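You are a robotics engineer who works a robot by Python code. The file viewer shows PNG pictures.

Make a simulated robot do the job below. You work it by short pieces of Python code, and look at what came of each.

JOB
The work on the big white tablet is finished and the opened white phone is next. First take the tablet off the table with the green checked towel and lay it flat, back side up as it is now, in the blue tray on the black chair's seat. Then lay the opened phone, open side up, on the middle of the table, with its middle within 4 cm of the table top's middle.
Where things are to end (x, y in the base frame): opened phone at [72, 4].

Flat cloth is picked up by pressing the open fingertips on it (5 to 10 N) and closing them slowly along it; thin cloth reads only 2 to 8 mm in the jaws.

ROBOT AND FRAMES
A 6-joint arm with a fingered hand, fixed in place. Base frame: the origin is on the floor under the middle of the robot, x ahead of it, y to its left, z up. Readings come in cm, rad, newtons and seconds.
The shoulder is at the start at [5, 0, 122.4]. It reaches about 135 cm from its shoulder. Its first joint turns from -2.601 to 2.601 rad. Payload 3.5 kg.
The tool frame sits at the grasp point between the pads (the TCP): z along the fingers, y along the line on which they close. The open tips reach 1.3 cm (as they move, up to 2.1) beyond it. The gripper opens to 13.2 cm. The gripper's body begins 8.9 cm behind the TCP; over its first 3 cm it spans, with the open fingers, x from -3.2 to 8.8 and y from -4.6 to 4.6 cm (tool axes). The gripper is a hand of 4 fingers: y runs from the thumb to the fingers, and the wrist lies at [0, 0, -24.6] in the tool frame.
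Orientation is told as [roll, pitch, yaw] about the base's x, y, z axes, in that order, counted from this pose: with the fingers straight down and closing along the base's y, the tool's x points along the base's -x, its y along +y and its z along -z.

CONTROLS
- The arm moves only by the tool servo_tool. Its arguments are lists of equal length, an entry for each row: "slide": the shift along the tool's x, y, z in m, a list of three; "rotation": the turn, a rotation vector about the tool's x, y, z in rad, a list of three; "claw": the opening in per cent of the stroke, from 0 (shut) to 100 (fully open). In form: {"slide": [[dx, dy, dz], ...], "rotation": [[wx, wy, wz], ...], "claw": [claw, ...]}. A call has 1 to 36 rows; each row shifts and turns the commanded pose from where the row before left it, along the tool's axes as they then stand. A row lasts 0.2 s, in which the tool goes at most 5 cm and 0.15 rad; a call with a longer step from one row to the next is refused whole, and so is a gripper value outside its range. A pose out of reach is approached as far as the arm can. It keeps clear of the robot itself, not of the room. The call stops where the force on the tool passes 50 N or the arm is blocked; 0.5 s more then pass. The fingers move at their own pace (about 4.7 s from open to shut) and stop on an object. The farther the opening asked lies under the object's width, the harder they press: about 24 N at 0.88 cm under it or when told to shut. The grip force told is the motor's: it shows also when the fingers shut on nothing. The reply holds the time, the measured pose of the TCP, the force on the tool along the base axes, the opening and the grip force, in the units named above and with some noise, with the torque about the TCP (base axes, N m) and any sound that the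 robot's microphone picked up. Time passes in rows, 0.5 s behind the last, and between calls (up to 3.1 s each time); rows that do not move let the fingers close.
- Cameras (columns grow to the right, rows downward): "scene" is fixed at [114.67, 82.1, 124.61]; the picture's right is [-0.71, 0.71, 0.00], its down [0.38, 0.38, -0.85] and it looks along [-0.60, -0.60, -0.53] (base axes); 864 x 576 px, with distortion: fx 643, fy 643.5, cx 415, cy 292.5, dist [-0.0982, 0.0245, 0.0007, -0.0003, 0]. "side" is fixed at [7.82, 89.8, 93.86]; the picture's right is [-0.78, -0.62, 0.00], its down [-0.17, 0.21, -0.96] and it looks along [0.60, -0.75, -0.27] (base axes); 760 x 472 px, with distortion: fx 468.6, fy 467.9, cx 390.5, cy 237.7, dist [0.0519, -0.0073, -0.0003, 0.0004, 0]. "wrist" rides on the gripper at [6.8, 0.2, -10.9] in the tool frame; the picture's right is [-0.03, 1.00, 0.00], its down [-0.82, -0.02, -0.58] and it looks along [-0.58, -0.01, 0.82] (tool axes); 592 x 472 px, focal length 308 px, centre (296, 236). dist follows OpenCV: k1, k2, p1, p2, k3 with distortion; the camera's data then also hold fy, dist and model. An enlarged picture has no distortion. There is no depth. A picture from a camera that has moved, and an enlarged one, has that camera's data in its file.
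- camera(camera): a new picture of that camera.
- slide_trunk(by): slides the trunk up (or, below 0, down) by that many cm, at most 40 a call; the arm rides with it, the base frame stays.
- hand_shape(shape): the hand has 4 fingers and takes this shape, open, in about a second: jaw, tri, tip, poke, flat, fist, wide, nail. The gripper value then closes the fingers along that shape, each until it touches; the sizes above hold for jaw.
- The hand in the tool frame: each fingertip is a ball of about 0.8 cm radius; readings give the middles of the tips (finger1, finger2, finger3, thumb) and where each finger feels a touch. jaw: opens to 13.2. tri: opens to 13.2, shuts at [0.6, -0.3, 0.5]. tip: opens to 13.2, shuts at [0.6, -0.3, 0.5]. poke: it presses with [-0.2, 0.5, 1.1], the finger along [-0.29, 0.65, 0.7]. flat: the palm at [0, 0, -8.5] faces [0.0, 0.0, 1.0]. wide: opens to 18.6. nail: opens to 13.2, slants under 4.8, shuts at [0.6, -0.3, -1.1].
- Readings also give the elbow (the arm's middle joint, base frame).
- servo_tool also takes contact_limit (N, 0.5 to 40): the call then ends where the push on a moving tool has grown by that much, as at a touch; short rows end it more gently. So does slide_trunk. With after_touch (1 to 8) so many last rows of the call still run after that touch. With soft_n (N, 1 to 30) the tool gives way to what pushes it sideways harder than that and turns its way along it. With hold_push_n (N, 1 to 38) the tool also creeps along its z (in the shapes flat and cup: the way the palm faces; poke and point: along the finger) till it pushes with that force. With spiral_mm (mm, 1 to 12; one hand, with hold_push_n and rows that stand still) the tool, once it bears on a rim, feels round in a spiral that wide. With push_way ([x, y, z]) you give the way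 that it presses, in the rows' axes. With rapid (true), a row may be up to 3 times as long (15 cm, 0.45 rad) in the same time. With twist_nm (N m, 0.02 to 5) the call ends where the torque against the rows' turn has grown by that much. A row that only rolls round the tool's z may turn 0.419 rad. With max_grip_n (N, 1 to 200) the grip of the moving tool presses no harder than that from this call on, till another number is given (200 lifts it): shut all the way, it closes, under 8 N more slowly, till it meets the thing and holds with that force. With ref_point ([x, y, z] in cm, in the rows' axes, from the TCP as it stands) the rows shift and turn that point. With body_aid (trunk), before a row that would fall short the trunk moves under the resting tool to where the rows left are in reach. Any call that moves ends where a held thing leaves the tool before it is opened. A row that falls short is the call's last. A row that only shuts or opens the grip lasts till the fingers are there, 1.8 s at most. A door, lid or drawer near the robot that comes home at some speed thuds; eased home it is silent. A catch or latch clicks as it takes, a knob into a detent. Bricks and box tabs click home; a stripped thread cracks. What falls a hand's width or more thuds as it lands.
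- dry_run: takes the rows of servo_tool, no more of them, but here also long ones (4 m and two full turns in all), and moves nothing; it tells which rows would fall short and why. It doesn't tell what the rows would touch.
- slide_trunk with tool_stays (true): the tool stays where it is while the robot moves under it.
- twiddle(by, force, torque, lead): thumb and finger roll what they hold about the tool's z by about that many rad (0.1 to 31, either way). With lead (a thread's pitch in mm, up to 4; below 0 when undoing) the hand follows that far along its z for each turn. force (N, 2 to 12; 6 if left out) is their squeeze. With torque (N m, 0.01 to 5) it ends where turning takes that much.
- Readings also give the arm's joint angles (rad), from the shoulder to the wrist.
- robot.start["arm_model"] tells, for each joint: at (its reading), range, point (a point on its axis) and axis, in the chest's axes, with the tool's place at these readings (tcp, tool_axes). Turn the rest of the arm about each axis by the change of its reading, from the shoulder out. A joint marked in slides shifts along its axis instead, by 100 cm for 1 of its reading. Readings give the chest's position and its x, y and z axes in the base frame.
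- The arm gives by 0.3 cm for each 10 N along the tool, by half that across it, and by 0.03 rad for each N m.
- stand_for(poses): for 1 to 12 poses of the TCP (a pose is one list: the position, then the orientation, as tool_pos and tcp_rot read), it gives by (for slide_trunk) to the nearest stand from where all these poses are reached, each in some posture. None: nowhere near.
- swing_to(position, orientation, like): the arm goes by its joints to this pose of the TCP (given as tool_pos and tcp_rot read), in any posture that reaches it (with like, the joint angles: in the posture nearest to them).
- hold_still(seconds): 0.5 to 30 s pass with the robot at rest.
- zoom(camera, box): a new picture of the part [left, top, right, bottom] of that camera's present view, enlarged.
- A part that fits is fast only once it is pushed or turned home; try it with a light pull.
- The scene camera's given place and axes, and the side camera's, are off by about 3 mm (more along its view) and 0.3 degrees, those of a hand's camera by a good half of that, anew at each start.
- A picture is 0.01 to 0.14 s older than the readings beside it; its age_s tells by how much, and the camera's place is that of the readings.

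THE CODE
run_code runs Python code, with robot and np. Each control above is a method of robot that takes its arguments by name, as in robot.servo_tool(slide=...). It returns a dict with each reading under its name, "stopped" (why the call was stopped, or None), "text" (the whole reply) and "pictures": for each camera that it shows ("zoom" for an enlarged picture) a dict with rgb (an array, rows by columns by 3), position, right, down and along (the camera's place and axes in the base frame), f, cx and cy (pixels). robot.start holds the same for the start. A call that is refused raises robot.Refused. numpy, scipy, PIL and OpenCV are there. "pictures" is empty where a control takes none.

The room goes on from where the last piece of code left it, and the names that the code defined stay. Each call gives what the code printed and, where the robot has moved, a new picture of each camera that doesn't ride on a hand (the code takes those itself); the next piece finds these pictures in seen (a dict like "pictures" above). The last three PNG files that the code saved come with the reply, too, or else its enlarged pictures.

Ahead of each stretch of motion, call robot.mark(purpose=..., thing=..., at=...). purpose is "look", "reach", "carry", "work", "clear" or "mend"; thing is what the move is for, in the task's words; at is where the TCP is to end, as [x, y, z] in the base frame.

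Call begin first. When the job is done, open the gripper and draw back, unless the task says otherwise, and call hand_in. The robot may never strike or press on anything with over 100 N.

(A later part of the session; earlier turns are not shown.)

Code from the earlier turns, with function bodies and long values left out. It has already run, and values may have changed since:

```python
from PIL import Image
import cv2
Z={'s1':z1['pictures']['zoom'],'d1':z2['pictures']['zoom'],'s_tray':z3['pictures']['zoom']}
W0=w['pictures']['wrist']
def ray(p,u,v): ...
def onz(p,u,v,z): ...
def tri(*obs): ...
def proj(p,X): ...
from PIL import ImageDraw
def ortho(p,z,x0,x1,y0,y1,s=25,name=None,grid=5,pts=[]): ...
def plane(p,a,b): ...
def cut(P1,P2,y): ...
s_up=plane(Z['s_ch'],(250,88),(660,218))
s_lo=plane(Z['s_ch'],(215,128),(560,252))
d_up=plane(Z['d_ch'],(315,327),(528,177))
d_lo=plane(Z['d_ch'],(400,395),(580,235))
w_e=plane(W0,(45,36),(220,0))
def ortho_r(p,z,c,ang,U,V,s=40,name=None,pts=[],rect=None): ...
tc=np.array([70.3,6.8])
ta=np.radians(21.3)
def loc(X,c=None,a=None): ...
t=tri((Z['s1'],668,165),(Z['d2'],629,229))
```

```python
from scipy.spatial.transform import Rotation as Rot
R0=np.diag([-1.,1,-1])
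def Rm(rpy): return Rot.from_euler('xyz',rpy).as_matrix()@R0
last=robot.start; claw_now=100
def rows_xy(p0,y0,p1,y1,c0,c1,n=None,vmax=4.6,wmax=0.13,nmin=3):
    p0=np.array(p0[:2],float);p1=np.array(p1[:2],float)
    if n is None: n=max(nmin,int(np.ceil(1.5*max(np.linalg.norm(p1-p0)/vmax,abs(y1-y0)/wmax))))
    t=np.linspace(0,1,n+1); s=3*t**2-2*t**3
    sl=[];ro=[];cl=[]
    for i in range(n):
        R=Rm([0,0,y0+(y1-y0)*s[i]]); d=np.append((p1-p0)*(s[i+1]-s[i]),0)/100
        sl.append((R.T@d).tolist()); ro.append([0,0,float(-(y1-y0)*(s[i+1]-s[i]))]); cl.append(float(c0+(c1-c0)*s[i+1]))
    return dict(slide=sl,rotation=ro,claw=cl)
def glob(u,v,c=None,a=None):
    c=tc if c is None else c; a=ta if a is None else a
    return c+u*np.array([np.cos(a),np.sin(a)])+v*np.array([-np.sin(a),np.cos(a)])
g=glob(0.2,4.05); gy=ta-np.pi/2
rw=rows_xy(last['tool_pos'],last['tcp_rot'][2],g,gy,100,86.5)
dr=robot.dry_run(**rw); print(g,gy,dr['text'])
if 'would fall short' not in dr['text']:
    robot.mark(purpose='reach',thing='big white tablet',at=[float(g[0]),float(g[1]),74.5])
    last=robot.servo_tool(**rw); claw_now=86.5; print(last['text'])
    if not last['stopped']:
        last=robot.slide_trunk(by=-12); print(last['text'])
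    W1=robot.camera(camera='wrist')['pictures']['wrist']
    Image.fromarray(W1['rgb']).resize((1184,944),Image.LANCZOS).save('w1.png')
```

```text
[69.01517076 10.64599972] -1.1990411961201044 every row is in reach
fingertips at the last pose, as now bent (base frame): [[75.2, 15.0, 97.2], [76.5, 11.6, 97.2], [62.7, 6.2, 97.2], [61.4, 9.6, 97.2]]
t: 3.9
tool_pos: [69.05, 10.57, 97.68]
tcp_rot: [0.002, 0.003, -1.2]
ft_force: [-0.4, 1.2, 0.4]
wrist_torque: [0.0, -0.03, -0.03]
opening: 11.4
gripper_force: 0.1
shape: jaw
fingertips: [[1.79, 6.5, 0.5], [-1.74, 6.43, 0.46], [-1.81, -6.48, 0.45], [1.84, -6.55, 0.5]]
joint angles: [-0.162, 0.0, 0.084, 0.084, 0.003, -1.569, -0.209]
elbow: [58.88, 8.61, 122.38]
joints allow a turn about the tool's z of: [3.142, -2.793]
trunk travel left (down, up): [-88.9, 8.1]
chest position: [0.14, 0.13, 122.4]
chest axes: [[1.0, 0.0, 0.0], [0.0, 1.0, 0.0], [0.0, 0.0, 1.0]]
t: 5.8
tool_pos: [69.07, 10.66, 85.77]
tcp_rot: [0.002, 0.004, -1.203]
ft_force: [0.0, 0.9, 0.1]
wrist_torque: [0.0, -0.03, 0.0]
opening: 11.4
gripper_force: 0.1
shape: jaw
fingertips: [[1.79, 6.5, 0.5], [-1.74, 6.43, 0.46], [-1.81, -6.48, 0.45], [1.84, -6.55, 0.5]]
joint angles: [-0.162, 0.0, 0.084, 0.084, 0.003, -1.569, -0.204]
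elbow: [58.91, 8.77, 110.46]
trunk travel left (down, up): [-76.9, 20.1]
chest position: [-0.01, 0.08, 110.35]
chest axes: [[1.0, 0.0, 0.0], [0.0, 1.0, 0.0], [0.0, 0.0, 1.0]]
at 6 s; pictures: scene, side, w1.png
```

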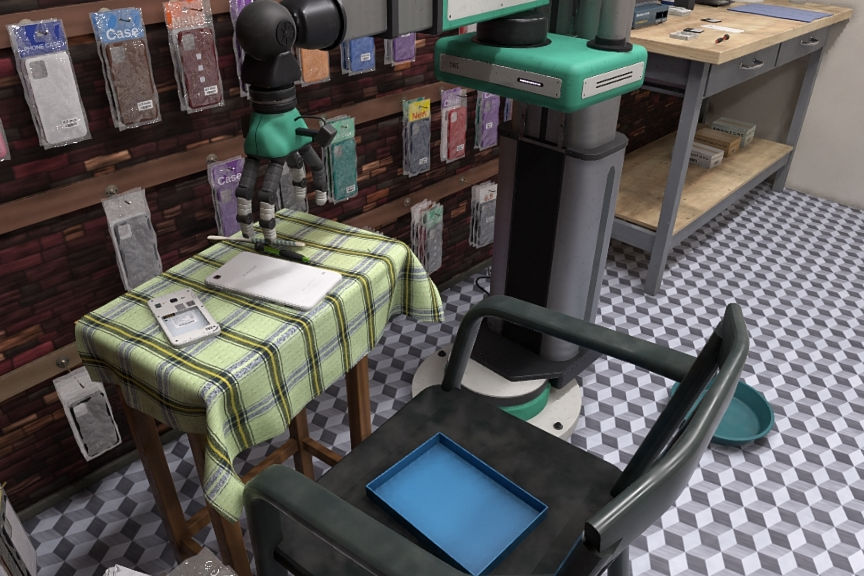

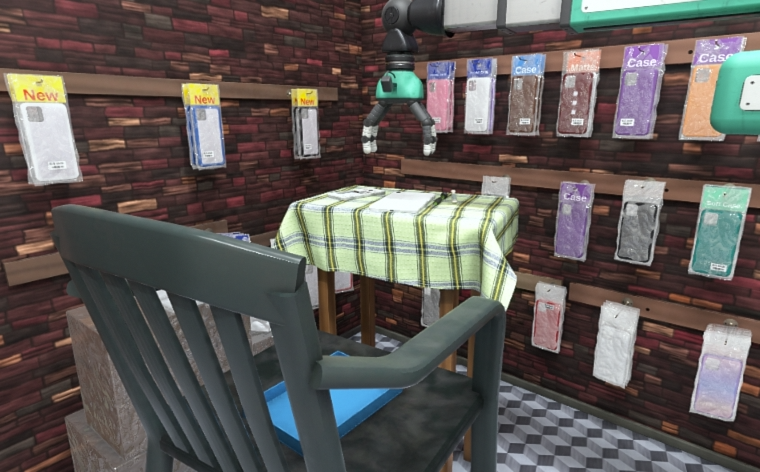

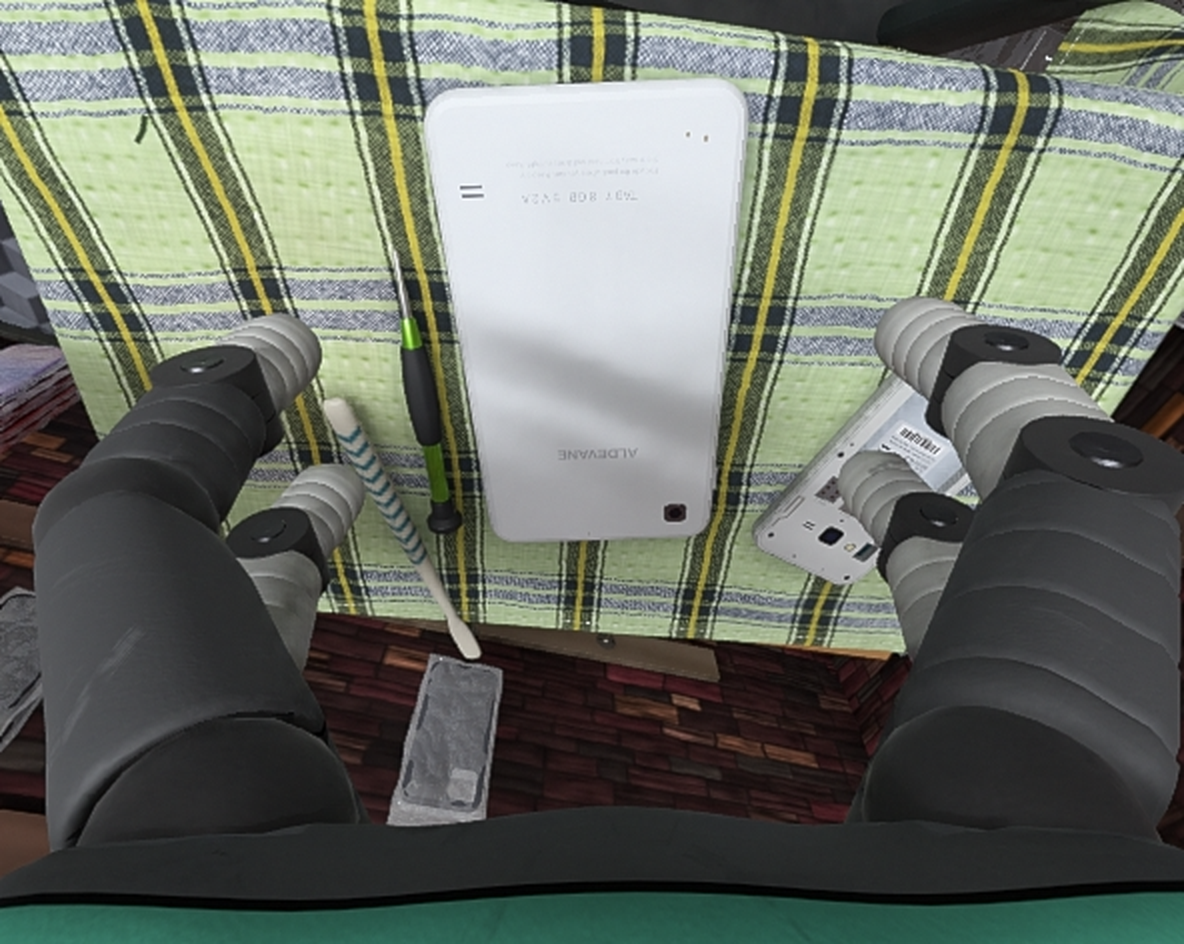

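```python
Z['d_arm']=robot.zoom(camera='side',box=[480,0,760,174])['pictures']['zoom']
Z['s_arm']=robot.zoom(camera='scene',box=[320,0,660,140])['pictures']['zoom']
Z['w1']=robot.zoom(camera='wrist',box=[140,20,460,290])['pictures']['zoom']
Image.fromarray(Z['d_arm']['rgb']).save('d_arm.png');Image.fromarray(Z['s_arm']['rgb']).save('s_arm.png')
def tips(r):
    return np.array(r['tool_pos'])+np.array(r['fingertips'])@Rm(r['tcp_rot']).T
pts=[list(loc(t))+[0.8] for t in tips(last)]; print(pts)
ortho_r(Z['w1'],73.6,tc,ta,(-11,9),(-12,12),name='a.png',rect=(10.8,18.7),pts=pts)
print(tri((Z['s1'],359,278),(Z['d1'],416,204),(W1,674.5/2-.25,512.5/2-.25)))
print(tri((Z['s1'],735,265),(Z['d1'],482,261),(W1,471/2-.25,191.5/2-.25)))
```

```text
[[np.float64(6.76), np.float64(5.81), 0.8], [np.float64(6.68), np.float64(2.28), 0.8], [np.float64(-6.23), np.float64(2.26), 0.8], [np.float64(-6.29), np.float64(5.91), 0.8]]
(array([76.64,  0.77, 74.11]), [0.13, 0.12, 0.19])
(array([64.26, 11.44, 74.1 ]), [0.14, 0.11, 0.16])
at 6 s; pictures: d_arm.png, s_arm.png, a.png
```

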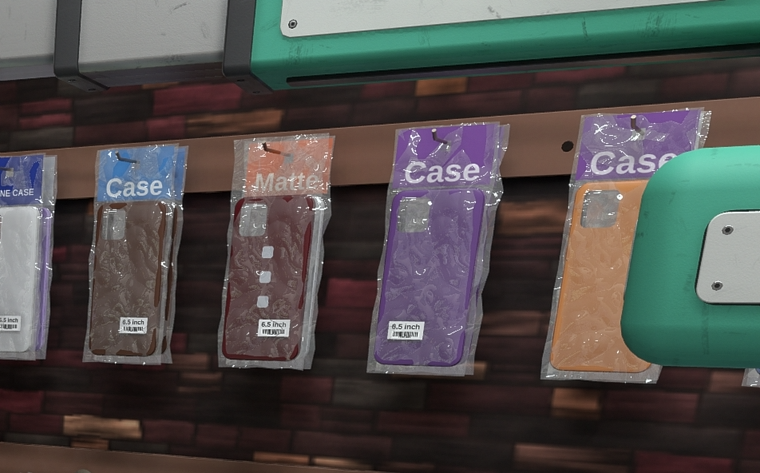

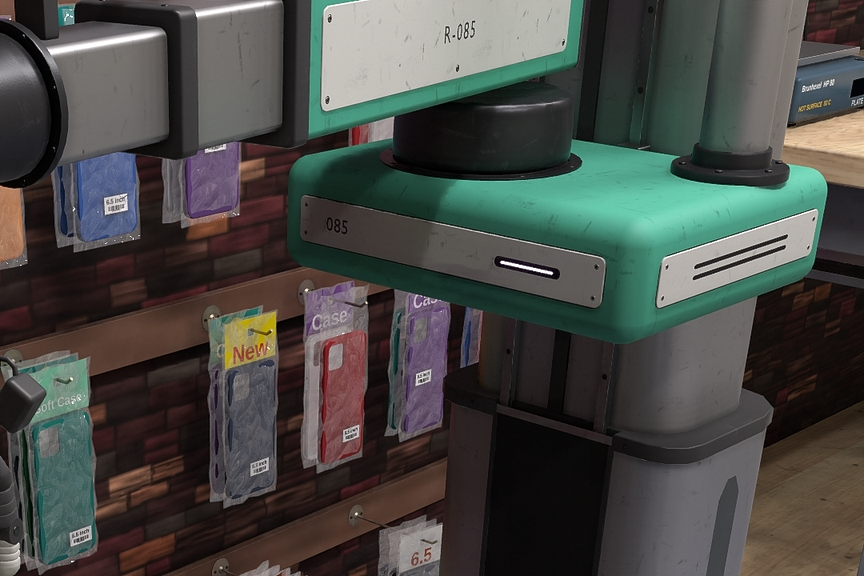

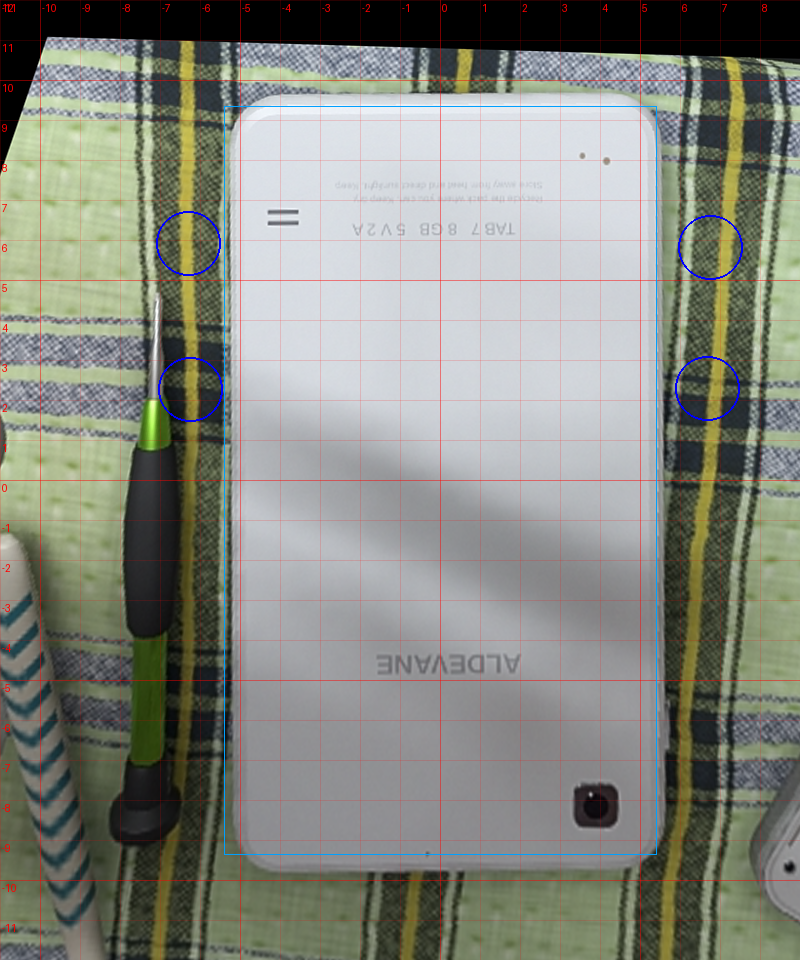

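```python
def armloc(X,r=None):
    r=r or last; a=-r['joint angles'][0]; c=np.array(r['chest position']); d=np.array(X)-(c+[5,0,0])
    return np.array([d[0]*np.cos(a)+d[1]*np.sin(a),-d[0]*np.sin(a)+d[1]*np.cos(a),d[2]]).round(2)
for nm,a,b in [('screw',(327,101),(292,24)),('green corner',(309,139),(251,66)),('collar2 corner',(190,157),(72,79)),('tube2 lower at collar',(281,128),(224,60))]:
    t=tri((Z['s_arm'],*a),(Z['d_arm'],*b)); print(nm,t,armloc(t[0]))
def onarm(p,u,v,side,r=None):
    r=r or last; a=-r['joint angles'][0]; n=np.array([-np.sin(a),np.cos(a),0]); c=np.array(r['chest position'])+[5,0,0]
    o,d=ray(p,u,v); t=(side-(o-c)@n)/(d@n); return armloc(o+t*d,r)
for s in (2.5,3,3.5,4,4.5):
    print(s,'green far',onarm(Z['d_arm'],290,90,-s),'near',onarm(Z['s_arm'],320,137,s),'| tube2 far',onarm(Z['d_arm'],170,85,-s),'near',onarm(Z['s_arm'],240,141,s),'| tube3 far',onarm(Z['d_arm'],25,79,-s),'near',onarm(Z['s_arm'],110,155,s))
Z['s_ar']=robot.zoom(camera='scene',box=[430,285,610,405])['pictures']['zoom']
Z['d_ar']=robot.zoom(camera='side',box=[380,280,540,400])['pictures']['zoom']
Z['d_wr']=robot.zoom(camera='side',box=[350,0,610,162])['pictures']['zoom']
```

```text
screw (array([ 34.24,   9.15, 108.18]), [0.06, 0.06]) [30.33  4.23 -2.17]
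green corner (array([ 36.22,   9.49, 106.17]), [0.02, 0.02]) [32.34  4.25 -4.18]
collar2 corner (array([ 47.15,  10.08, 106.48]), [0.07, 0.07]) [43.22  3.07 -3.87]
tube2 lower at collar (array([ 38.08,   8.77, 106.86]), [0.07, 0.07]) [34.06  3.24 -3.49]
2.5 green far [31.09 -2.5  -4.72] near [28.41  2.5  -4.81] | tube2 far [38.45 -2.5  -3.93] near [37.39  2.5  -3.79] | tube3 far [48.19 -2.5  -2.88] near [49.78  2.5  -2.78]
3 green far [31.17 -3.   -4.66] near [29.17  3.   -4.65] | tube2 far [38.57 -3.   -3.86] near [38.08  3.   -3.64] | tube3 far [48.37 -3.   -2.81] near [50.37  3.   -2.64]
3.5 green far [31.24 -3.5  -4.59] near [29.94  3.5  -4.5 ] | tube2 far [38.69 -3.5  -3.79] near [38.77  3.5  -3.49] | tube3 far [48.54 -3.5  -2.73] near [50.96  3.5  -2.5 ]
4 green far [31.32 -4.   -4.53] near [30.7   4.   -4.34] | tube2 far [38.8  -4.   -3.72] near [39.46  4.   -3.34] | tube3 far [48.71 -4.   -2.66] near [51.55  4.   -2.36]
4.5 green far [31.4  -4.5  -4.46] near [31.47  4.5  -4.18] | tube2 far [38.92 -4.5  -3.65] near [40.16  4.5  -3.2 ] | tube3 far [48.88 -4.5  -2.58] near [52.14  4.5  -2.22]
at 6 s; pictures: 045_zoom.png, 046_zoom.png, 047_zoom.png
```

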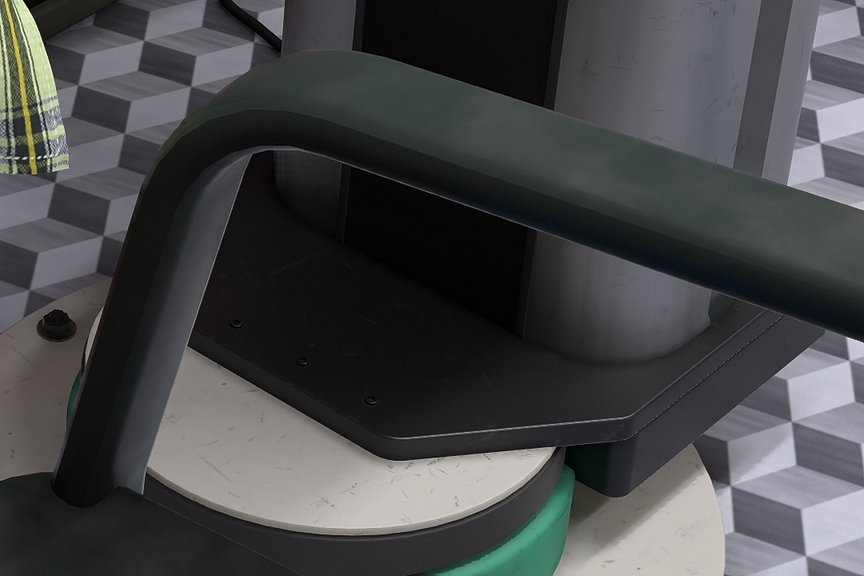

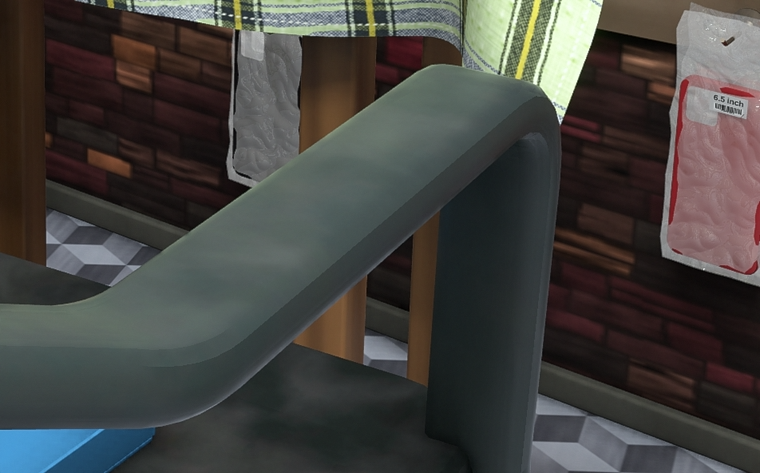

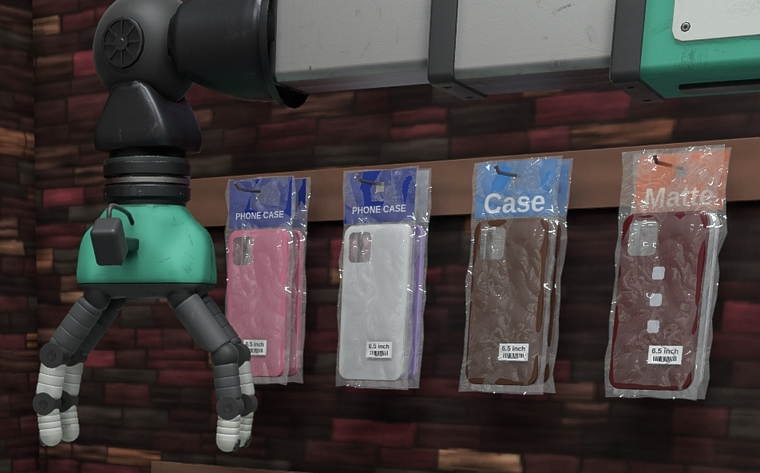

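```python
def enh(p,lo,hi,name,scale=1.5):
    a=np.clip((p['rgb'].astype(float)-lo)/(hi-lo),0,1)*255
    im=Image.fromarray(a.astype(np.uint8)); im=im.resize((int(im.size[0]*scale),int(im.size[1]*scale)),Image.LANCZOS); im.save(name)
enh(Z['s_ar'],5,100,'e1.png',1); enh(Z['d_ar'],30,150,'e2.png',1)
Z['s_trA']=robot.zoom(camera='scene',box=[360,420,504,516])['pictures']['zoom']
enh(Z['s_trA'],0,160,'e3.png',1)
```

```text
at 6 s; pictures: e1.png, e2.png, e3.png
```

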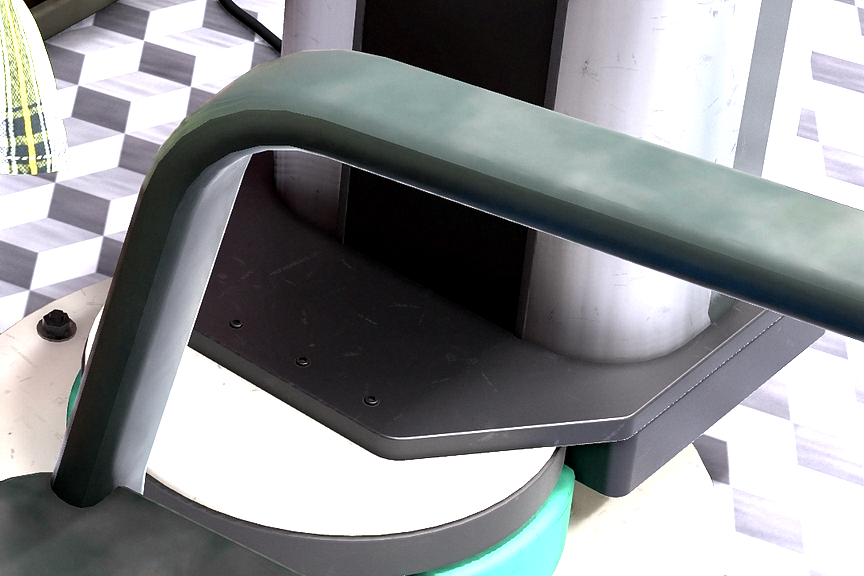

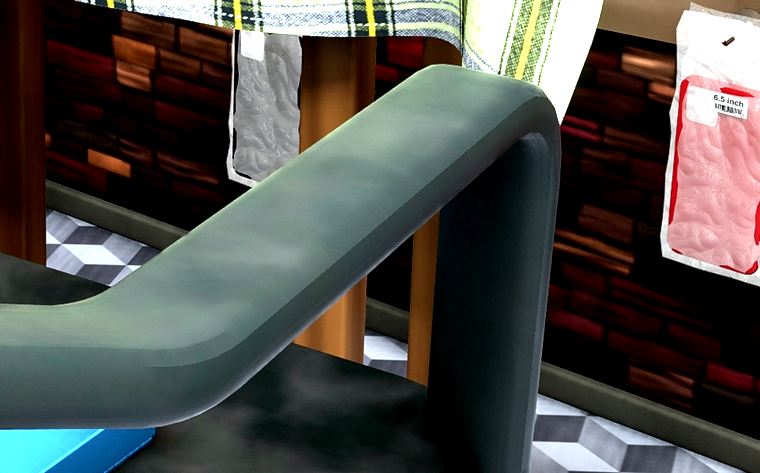

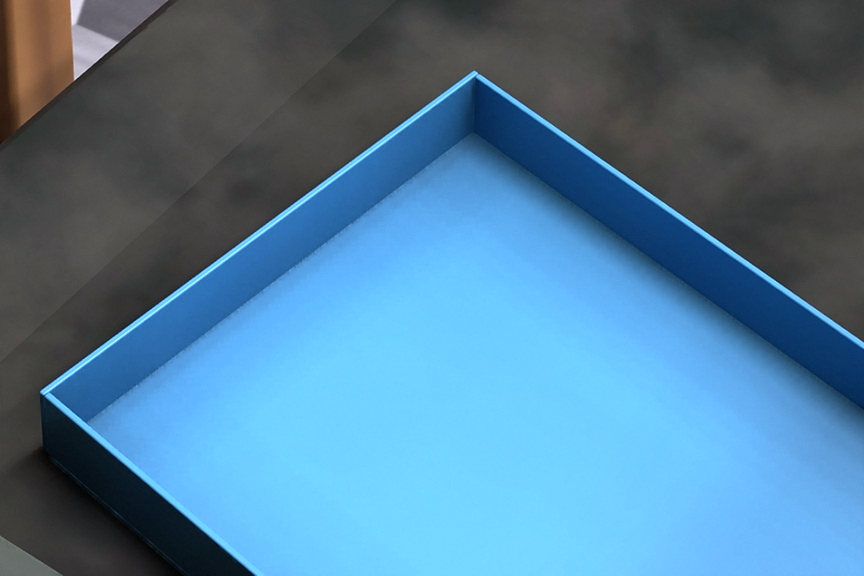

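```python
s_top=plane(Z['s_ar'],(400,61),(860,209)); s_cr=plane(Z['s_ar'],(340,126),(540,197)); s_bot=plane(Z['s_ar'],(340,161),(860,338))
d_top=plane(Z['d_ar'],(130,273),(400,84)); d_cr=plane(Z['d_ar'],(260,329),(505,117)); d_bot=plane(Z['d_ar'],(260,373),(490,165))
for y in (20,23,25,28,30,35,40):
    print(y,'-x up',cut(s_top,d_cr,y),'+x up',cut(s_cr,d_top,y),'apex',cut(s_top,d_top,y),'nadir',cut(s_bot,d_bot,y))
print('bend start', onz(Z['s_ar'],380,56,64.6).round(1), onz(Z['d_ar'],420,70,64.6).round(1), onz(Z['d_ar'],490,73,64.6).round(1))
a=onz(Z['s_trA'],476,76,44.85); print(a)
for z in (42.3,42.5,42.7,42.9): print(z,proj(Z['s_trA'],[a[0],a[1],z]))
a=onz(Z['s_trA'],41,393,44.85); print(a)
for z in (42.1,42.3,42.5,42.7,42.9): print(z,proj(Z['s_trA'],[a[0],a[1],z]))
for nm,uv in dict(A=(359,74),B=(729,333),C=(486,575),D=(111,257)).items(): print(nm,onz(Z['s_tray'],*uv,44.85).round(2))
# camera check on the fingertips
T=tips(last); print(T.round(2)); print(proj(Z['d_wr'],T).round(1))
Z['s_f1']=robot.zoom(camera='scene',box=[210,165,354,261])['pictures']['zoom']
Z['d_f1']=robot.zoom(camera='side',box=[340,100,466,178])['pictures']['zoom']
def draw(p,P,name,rad=0.8):
    im=Image.fromarray(p['rgb']).copy(); d=ImageDraw.Draw(im)
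    for X,(u,v) in zip(P,proj(p,P)):
        r=rad*p['f']/((np.array(X)-p['position'])@p['along']); d.ellipse([u-r,v-r,u+r,v+r],outline=(255,0,0))
    im.save(name)
draw(Z['s_f1'],T,'a.png');draw(Z['d_f1'],T,'b.png')
```

```text
20 -x up [37.7 20.  64.2] +x up [42.4 20.  64.1] apex [40.4 20.  66. ] nadir [39.5 20.  60.3]
23 -x up [37.3 23.  64.4] +x up [42.1 23.  64.2] apex [40.  23.  66.2] nadir [39.2 23.  60.5]
25 -x up [37.1 25.  64.5] +x up [41.9 25.  64.3] apex [39.8 25.  66.3] nadir [38.9 25.  60.7]
28 -x up [36.7 28.  64.7] +x up [41.5 28.  64.5] apex [39.4 28.  66.5] nadir [38.5 28.  60.9]
30 -x up [36.4 30.  64.8] +x up [41.3 30.  64.6] apex [39.2 30.  66.7] nadir [38.3 30.  61. ]
35 -x up [35.8 35.  65.1] +x up [40.8 35.  64.9] apex [38.6 35.  67. ] nadir [37.6 35.  61.3]
40 -x up [35.2 40.  65.4] +x up [40.2 40.  65.2] apex [38.  40.  67.3] nadir [37.  40.  61.7]
bend start [36.8 27.2 64.6] [41.5 27.4 64.6] [39.1 25.9 64.6]
[54.57610979 27.74104698 44.85      ]
42.3 [[474.19745089 138.29764222]]
42.5 [[474.33382197 133.46795828]]
42.7 [[474.47045248 128.62908595]]
42.9 [[474.60734318 123.78099898]]
[71.47533945 27.63165634 44.85      ]
42.1 [[ 45.03875265 462.20571289]]
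42.3 [[ 44.74099614 457.24608438]]
42.5 [[ 44.44261826 452.27610583]]
42.7 [[ 44.14361706 447.29574481]]
42.9 [[ 43.84399058 442.30496875]]
A [54.46 27.57 44.85]
B [54.48 50.62 44.85]
C [71.44 50.66 44.85]
D [71.46 27.58 44.85]
[[74.49 14.67 85.29]
 [75.7  11.35 85.32]
 [63.67  6.64 85.3 ]
 [62.3  10.02 85.26]]
[[ 47.2 434.9]
 [ 64.8 430.6]
 [235.9 435.3]
 [225.  440.3]]
at 6 s; pictures: a.png, b.png
```

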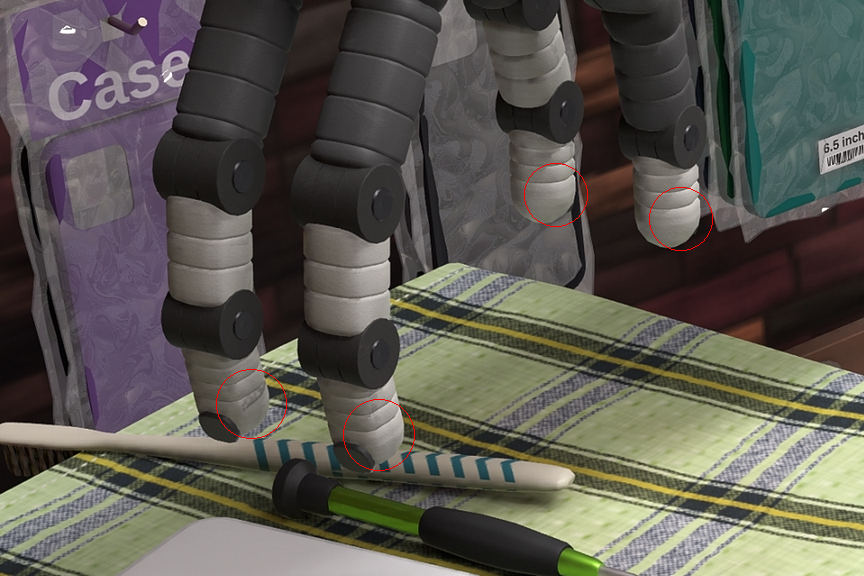

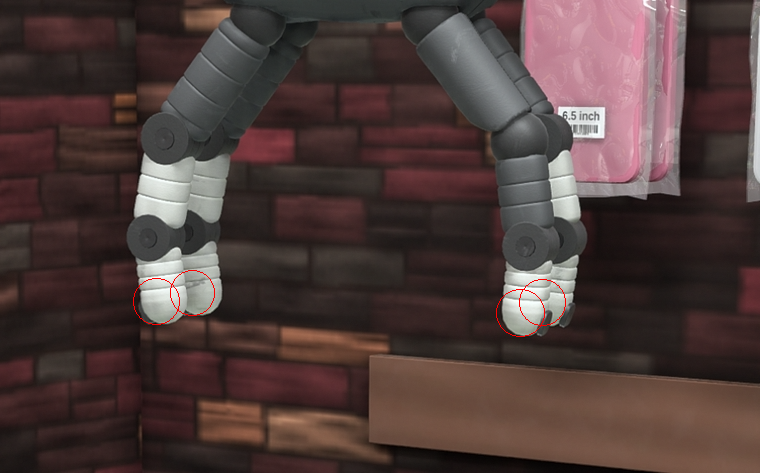

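```python
g=glob(0.33,4.55)
robot.mark(purpose='reach',thing='big white tablet',at=[float(g[0]),float(g[1]),74.3])
last=robot.slide_trunk(by=-9.5); print(last['text'])
W2=robot.camera(camera='wrist')['pictures']['wrist']
Image.fromarray(W2['rgb']).resize((1184,944),Image.LANCZOS).save('w2.png')
pts=[list(loc(t))+[0.8] for t in tips(last)]; print(pts)
ortho_r(W2,73.6,tc,ta,(-11,9),(-12,12),name='a.png',rect=(10.8,18.7),pts=pts)
Image.fromarray(robot.zoom(camera='side',box=[350,160,476,238])['pictures']['zoom']['rgb']).save('b.png')
```

```text
t: 7.2
tool_pos: [68.93, 10.52, 76.18]
tcp_rot: [0.002, 0.004, -1.203]
ft_force: [-0.1, 1.1, -0.3]
wrist_torque: [0.04, -0.01, -0.01]
opening: 11.4
gripper_force: 0.1
shape: jaw
fingertips: [[1.79, 6.5, 0.5], [-1.74, 6.43, 0.46], [-1.81, -6.48, 0.45], [1.84, -6.55, 0.5]]
joint angles: [-0.162, 0.0, 0.084, 0.084, 0.003, -1.569, -0.204]
elbow: [58.88, 8.93, 100.71]
trunk travel left (down, up): [-67.4, 29.6]
chest position: [0.02, -0.01, 100.82]
chest axes: [[1.0, 0.0, 0.0], [0.0, 1.0, 0.0], [0.0, 0.0, 1.0]]
[[np.float64(6.58), np.float64(5.73), 0.8], [np.float64(6.5), np.float64(2.2), 0.8], [np.float64(-6.41), np.float64(2.18), 0.8], [np.float64(-6.47), np.float64(5.83), 0.8]]
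at 7 s; pictures: scene, side, w2.png, a.png, b.png
```

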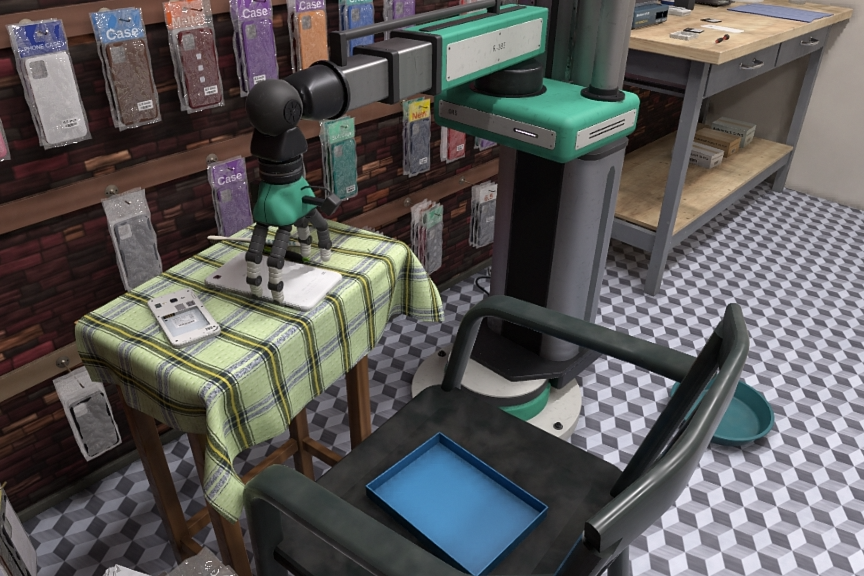

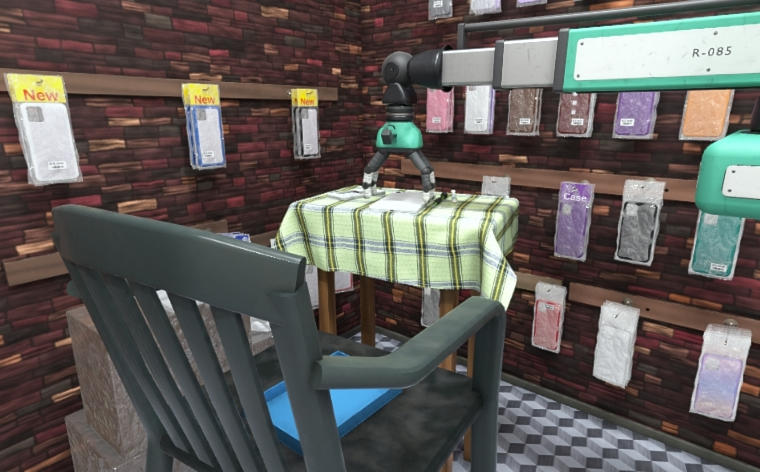

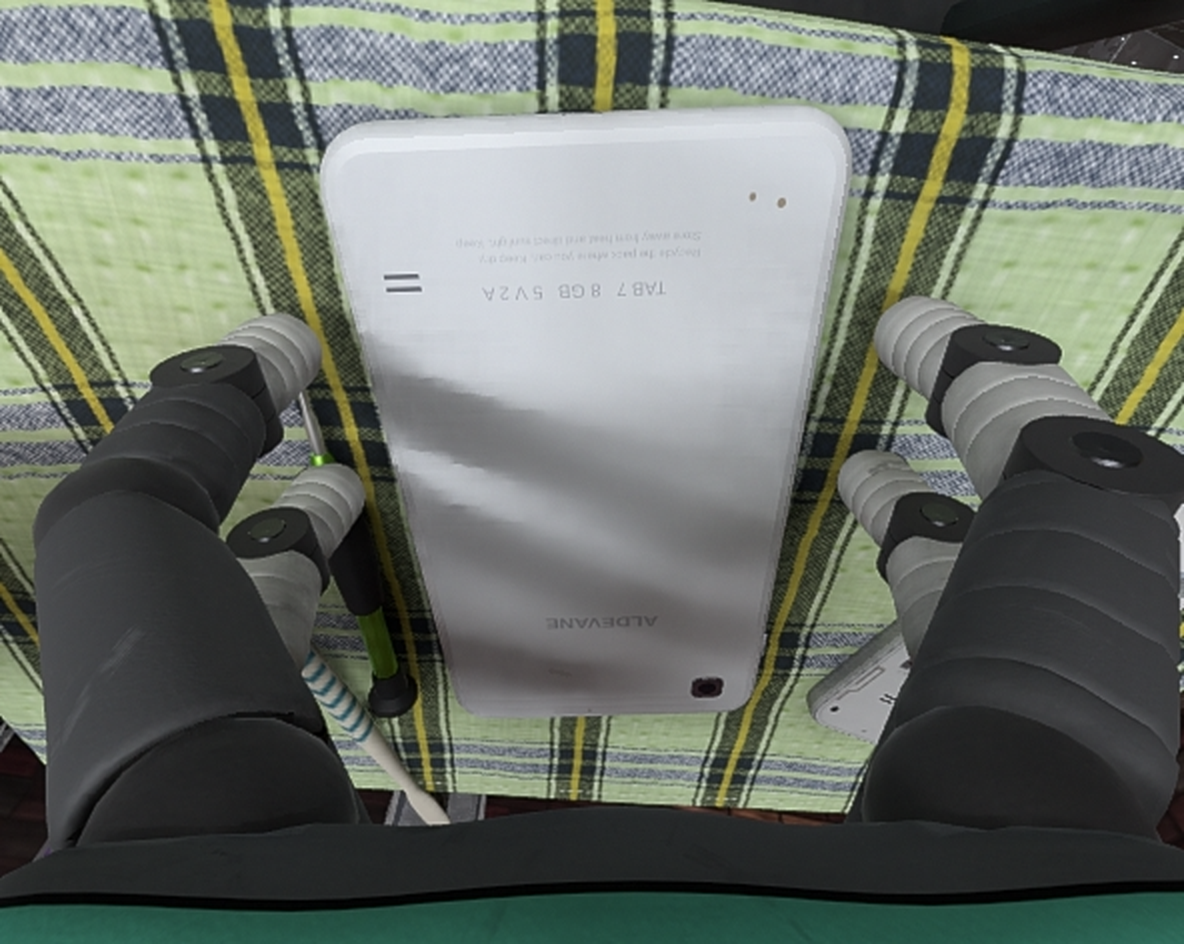

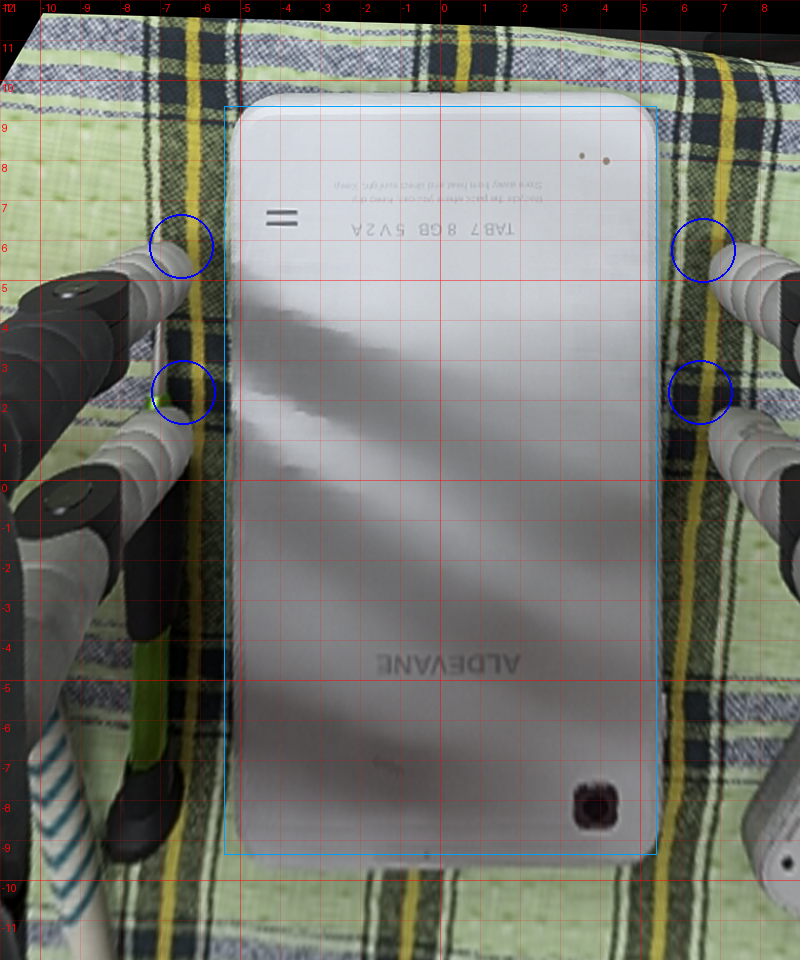

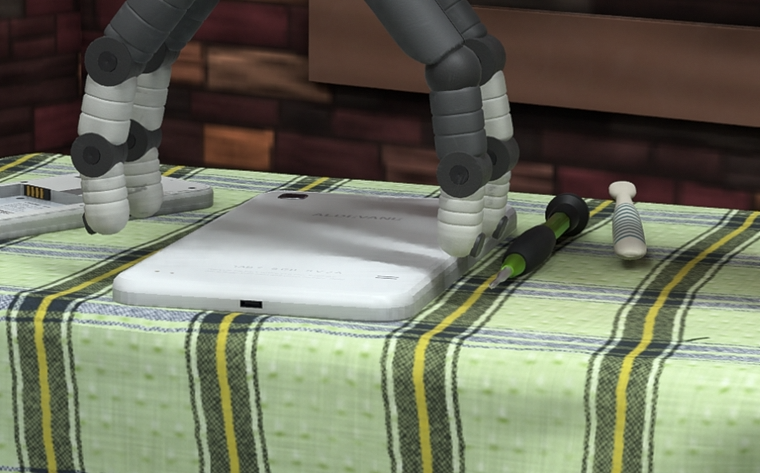

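```python
Z['w2']=robot.zoom(camera='wrist',box=[90,110,510,330])['pictures']['zoom']
def up(p,k):
    q=dict(p); q['rgb']=cv2.resize(p['rgb'],None,fx=k,fy=k,interpolation=cv2.INTER_CUBIC); q['f']=p['f']*k; q['cx']=(p['cx']+.5)*k-.5; q['cy']=(p['cy']+.5)*k-.5
    if 'fy' in q: q['fy']=p['fy']*k
    return q
draw(up(Z['w2'],2),tips(last),'a.png')
print((W2['position']-np.array(last['tool_pos']))@Rm(last['tcp_rot']), (Z['w2']['position']-np.array(last['tool_pos']))@Rm(last['tcp_rot']))
```

```text
[  6.90286096   0.24287773 -10.8920118 ] [  6.90286096   0.24287773 -10.8920118 ]
at 7 s; pictures: a.png
```

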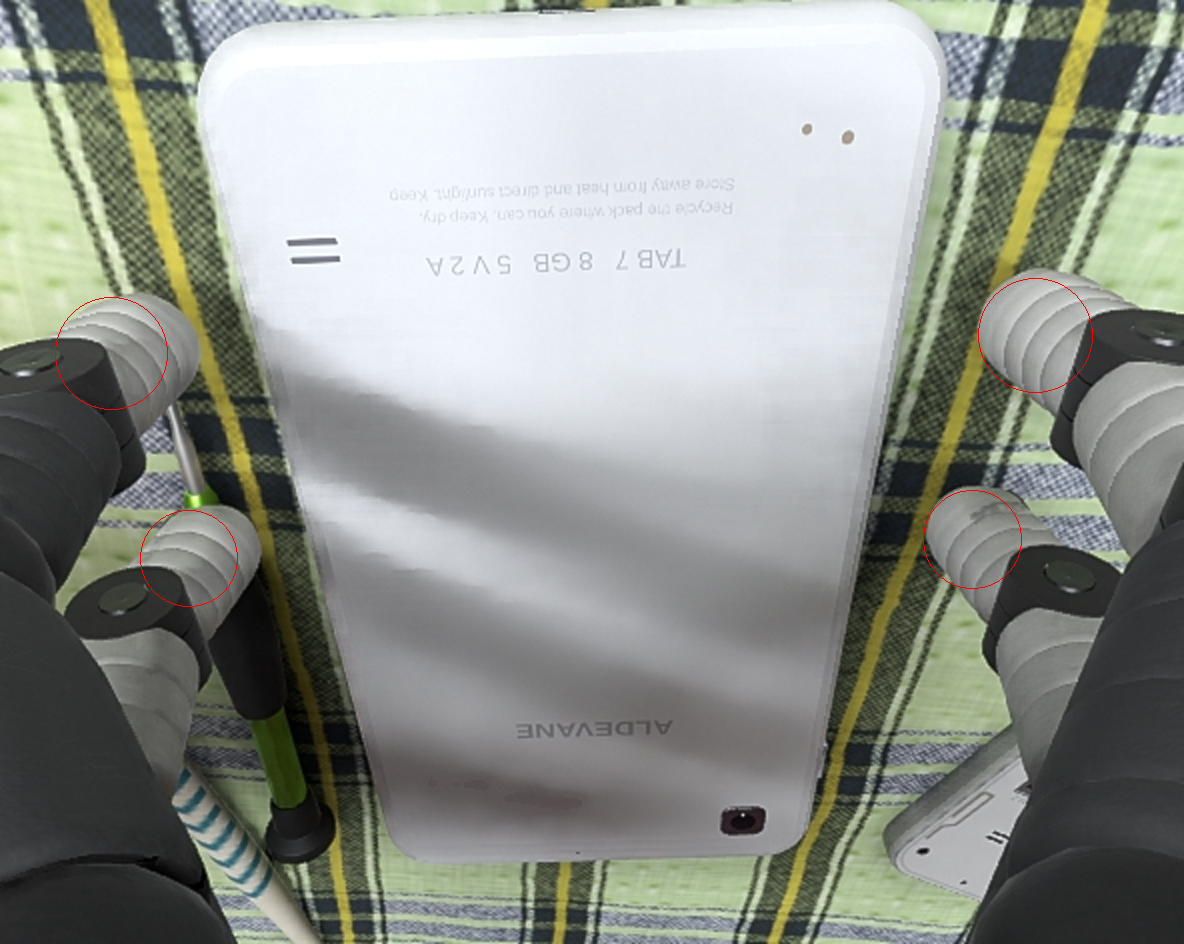

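```python
last=robot.servo_tool(slide=[[0.0025,0.0005,0]]*2,rotation=[[0,0,0]]*2,claw=[86.5]*2); print(last['tool_pos'],loc(last['tool_pos']))
last=robot.slide_trunk(by=-2.2,contact_limit=3); print(last['text'])
W3=robot.camera(camera='wrist')['pictures']['wrist']
Image.fromarray(W3['rgb']).resize((1184,944),Image.LANCZOS).save('w3.png')
Image.fromarray(robot.zoom(camera='side',box=[350,160,476,238])['pictures']['zoom']['rgb']).save('b.png')
```

```text
[68.86, 11.09, 76.15] [0.22 4.52]
t: 9.8
tool_pos: [68.83, 11.16, 74.34]
tcp_rot: [0.0, 0.002, -1.203]
ft_force: [1.0, 0.8, 5.2]
wrist_torque: [-0.13, 0.11, 0.04]
opening: 11.37
gripper_force: 0.0
shape: jaw
fingertips: [[1.79, 6.5, 0.5], [-1.74, 6.43, 0.46], [-1.81, -6.48, 0.45], [1.84, -6.55, 0.5]]
joint angles: [-0.171, 0.0, 0.084, 0.084, 0.003, -1.571, -0.197]
elbow: [58.71, 9.21, 99.01]
trunk travel left (down, up): [-65.5, 31.5]
chest position: [0.05, -0.04, 98.97]
chest axes: [[1.0, 0.0, 0.0003], [0.0, 1.0, 0.0], [-0.0003, 0.0, 1.0]]
stopped: the force on the tool changed by as much as was asked; the commanded pose is now the measured one
at 10 s; pictures: scene, side, w3.png, b.png
```

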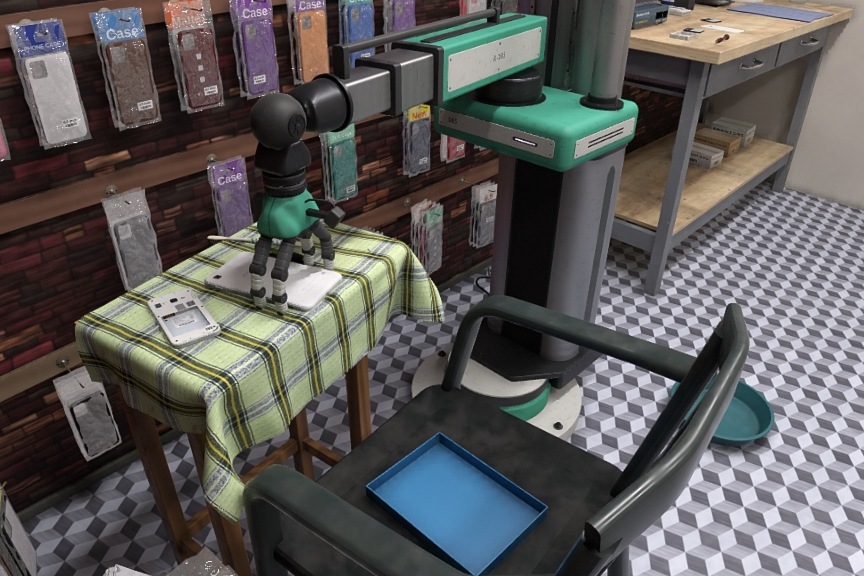

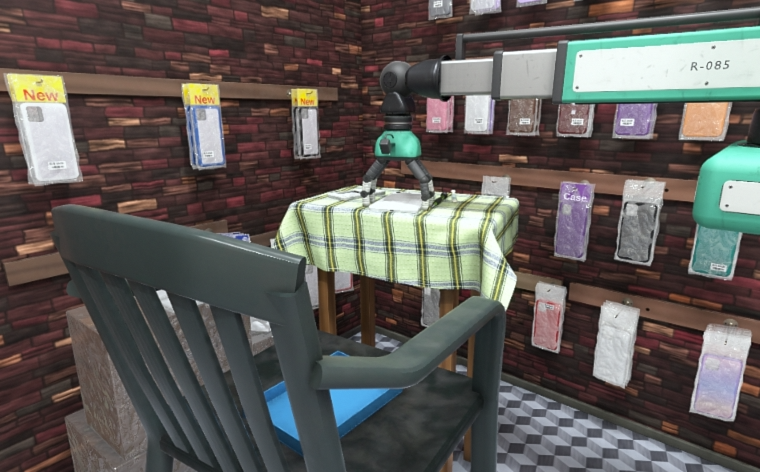

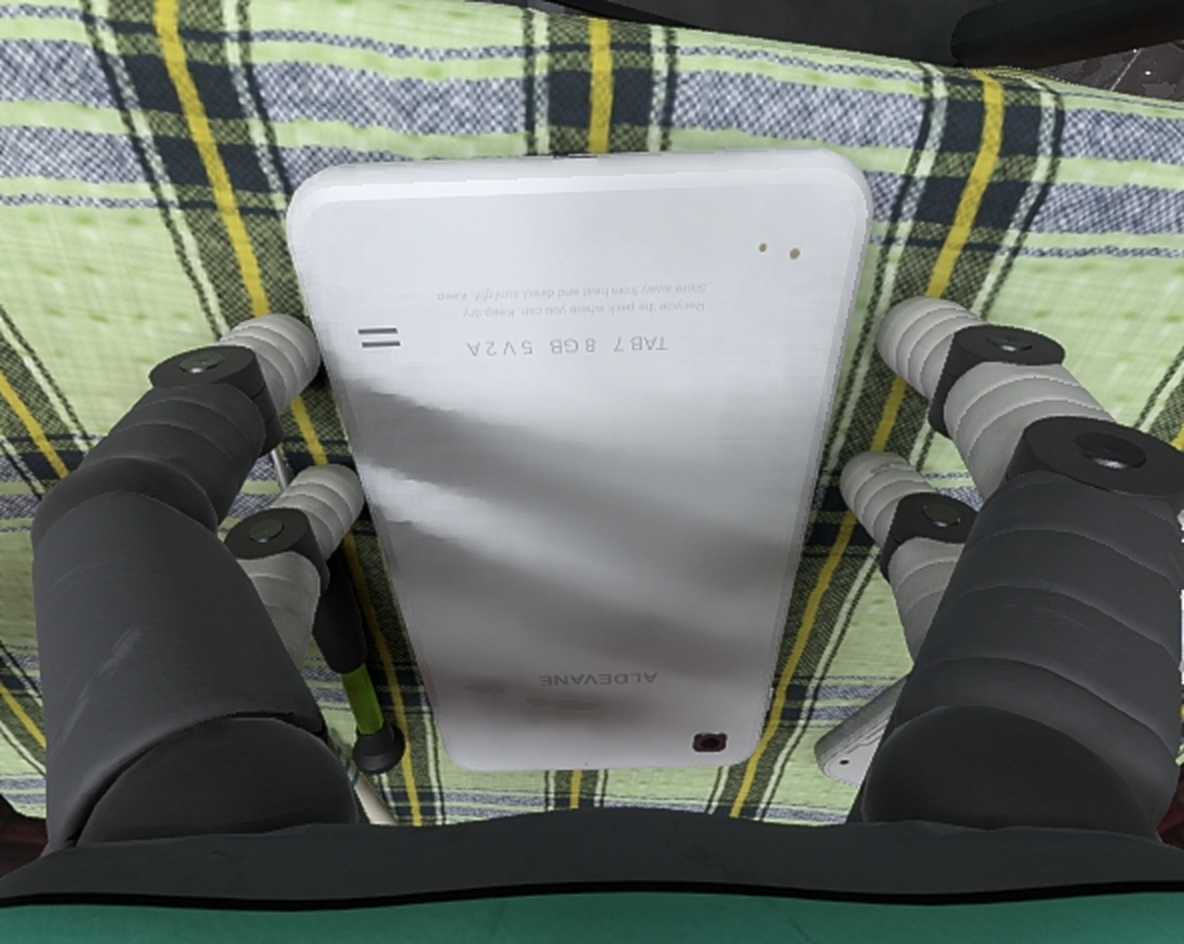

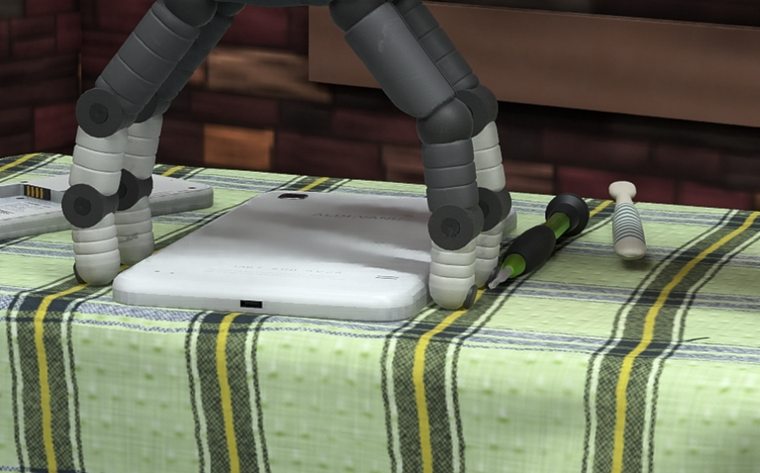

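```python
def still(n,c,**k): return robot.servo_tool(slide=[[0,0,0]]*n,rotation=[[0,0,0]]*n,claw=c if isinstance(c,list) else [c]*n,**k)
last=still(3,[78,70,70]); claw_now=70; print(last['text'])
W4=robot.camera(camera='wrist')['pictures']['wrist']
Image.fromarray(W4['rgb']).resize((1184,944),Image.LANCZOS).save('w4.png')
Image.fromarray(robot.zoom(camera='side',box=[350,160,476,238])['pictures']['zoom']['rgb']).save('b.png')
```

```text
t: 11.3
tool_pos: [68.67, 11.11, 74.44]
tcp_rot: [0.004, 0.002, -1.205]
ft_force: [0.1, 1.1, 13.0]
mean force: [0.3, 0.04, 9.89]
wrist_torque: [-0.1, -0.07, -0.03]
opening: 9.99
gripper_force: 21.8
shape: jaw
fingertips: [[1.79, 5.74, 0.51], [-1.76, 5.84, 0.57], [-1.85, -5.88, 0.48], [1.85, -5.91, 0.5]]
touch: [[1.78, 5.41, 0.55], [-1.87, 5.24, 0.51], [-1.83, -5.52, 0.51], [1.82, -5.36, 0.44]]
joint angles: [-0.171, 0.0, 0.084, 0.084, 0.002, -1.567, -0.195]
elbow: [59.16, 9.57, 99.06]
joints allow a turn about the tool's z of: [3.142, -2.793]
trunk travel left (down, up): [-65.5, 31.5]
chest position: [-0.0, -0.05, 98.98]
chest axes: [[1.0, 0.0, 0.0008], [0.0, 1.0, 0.0001], [-0.0008, -0.0001, 1.0]]
at 12 s; pictures: scene, side, w4.png, b.png
```

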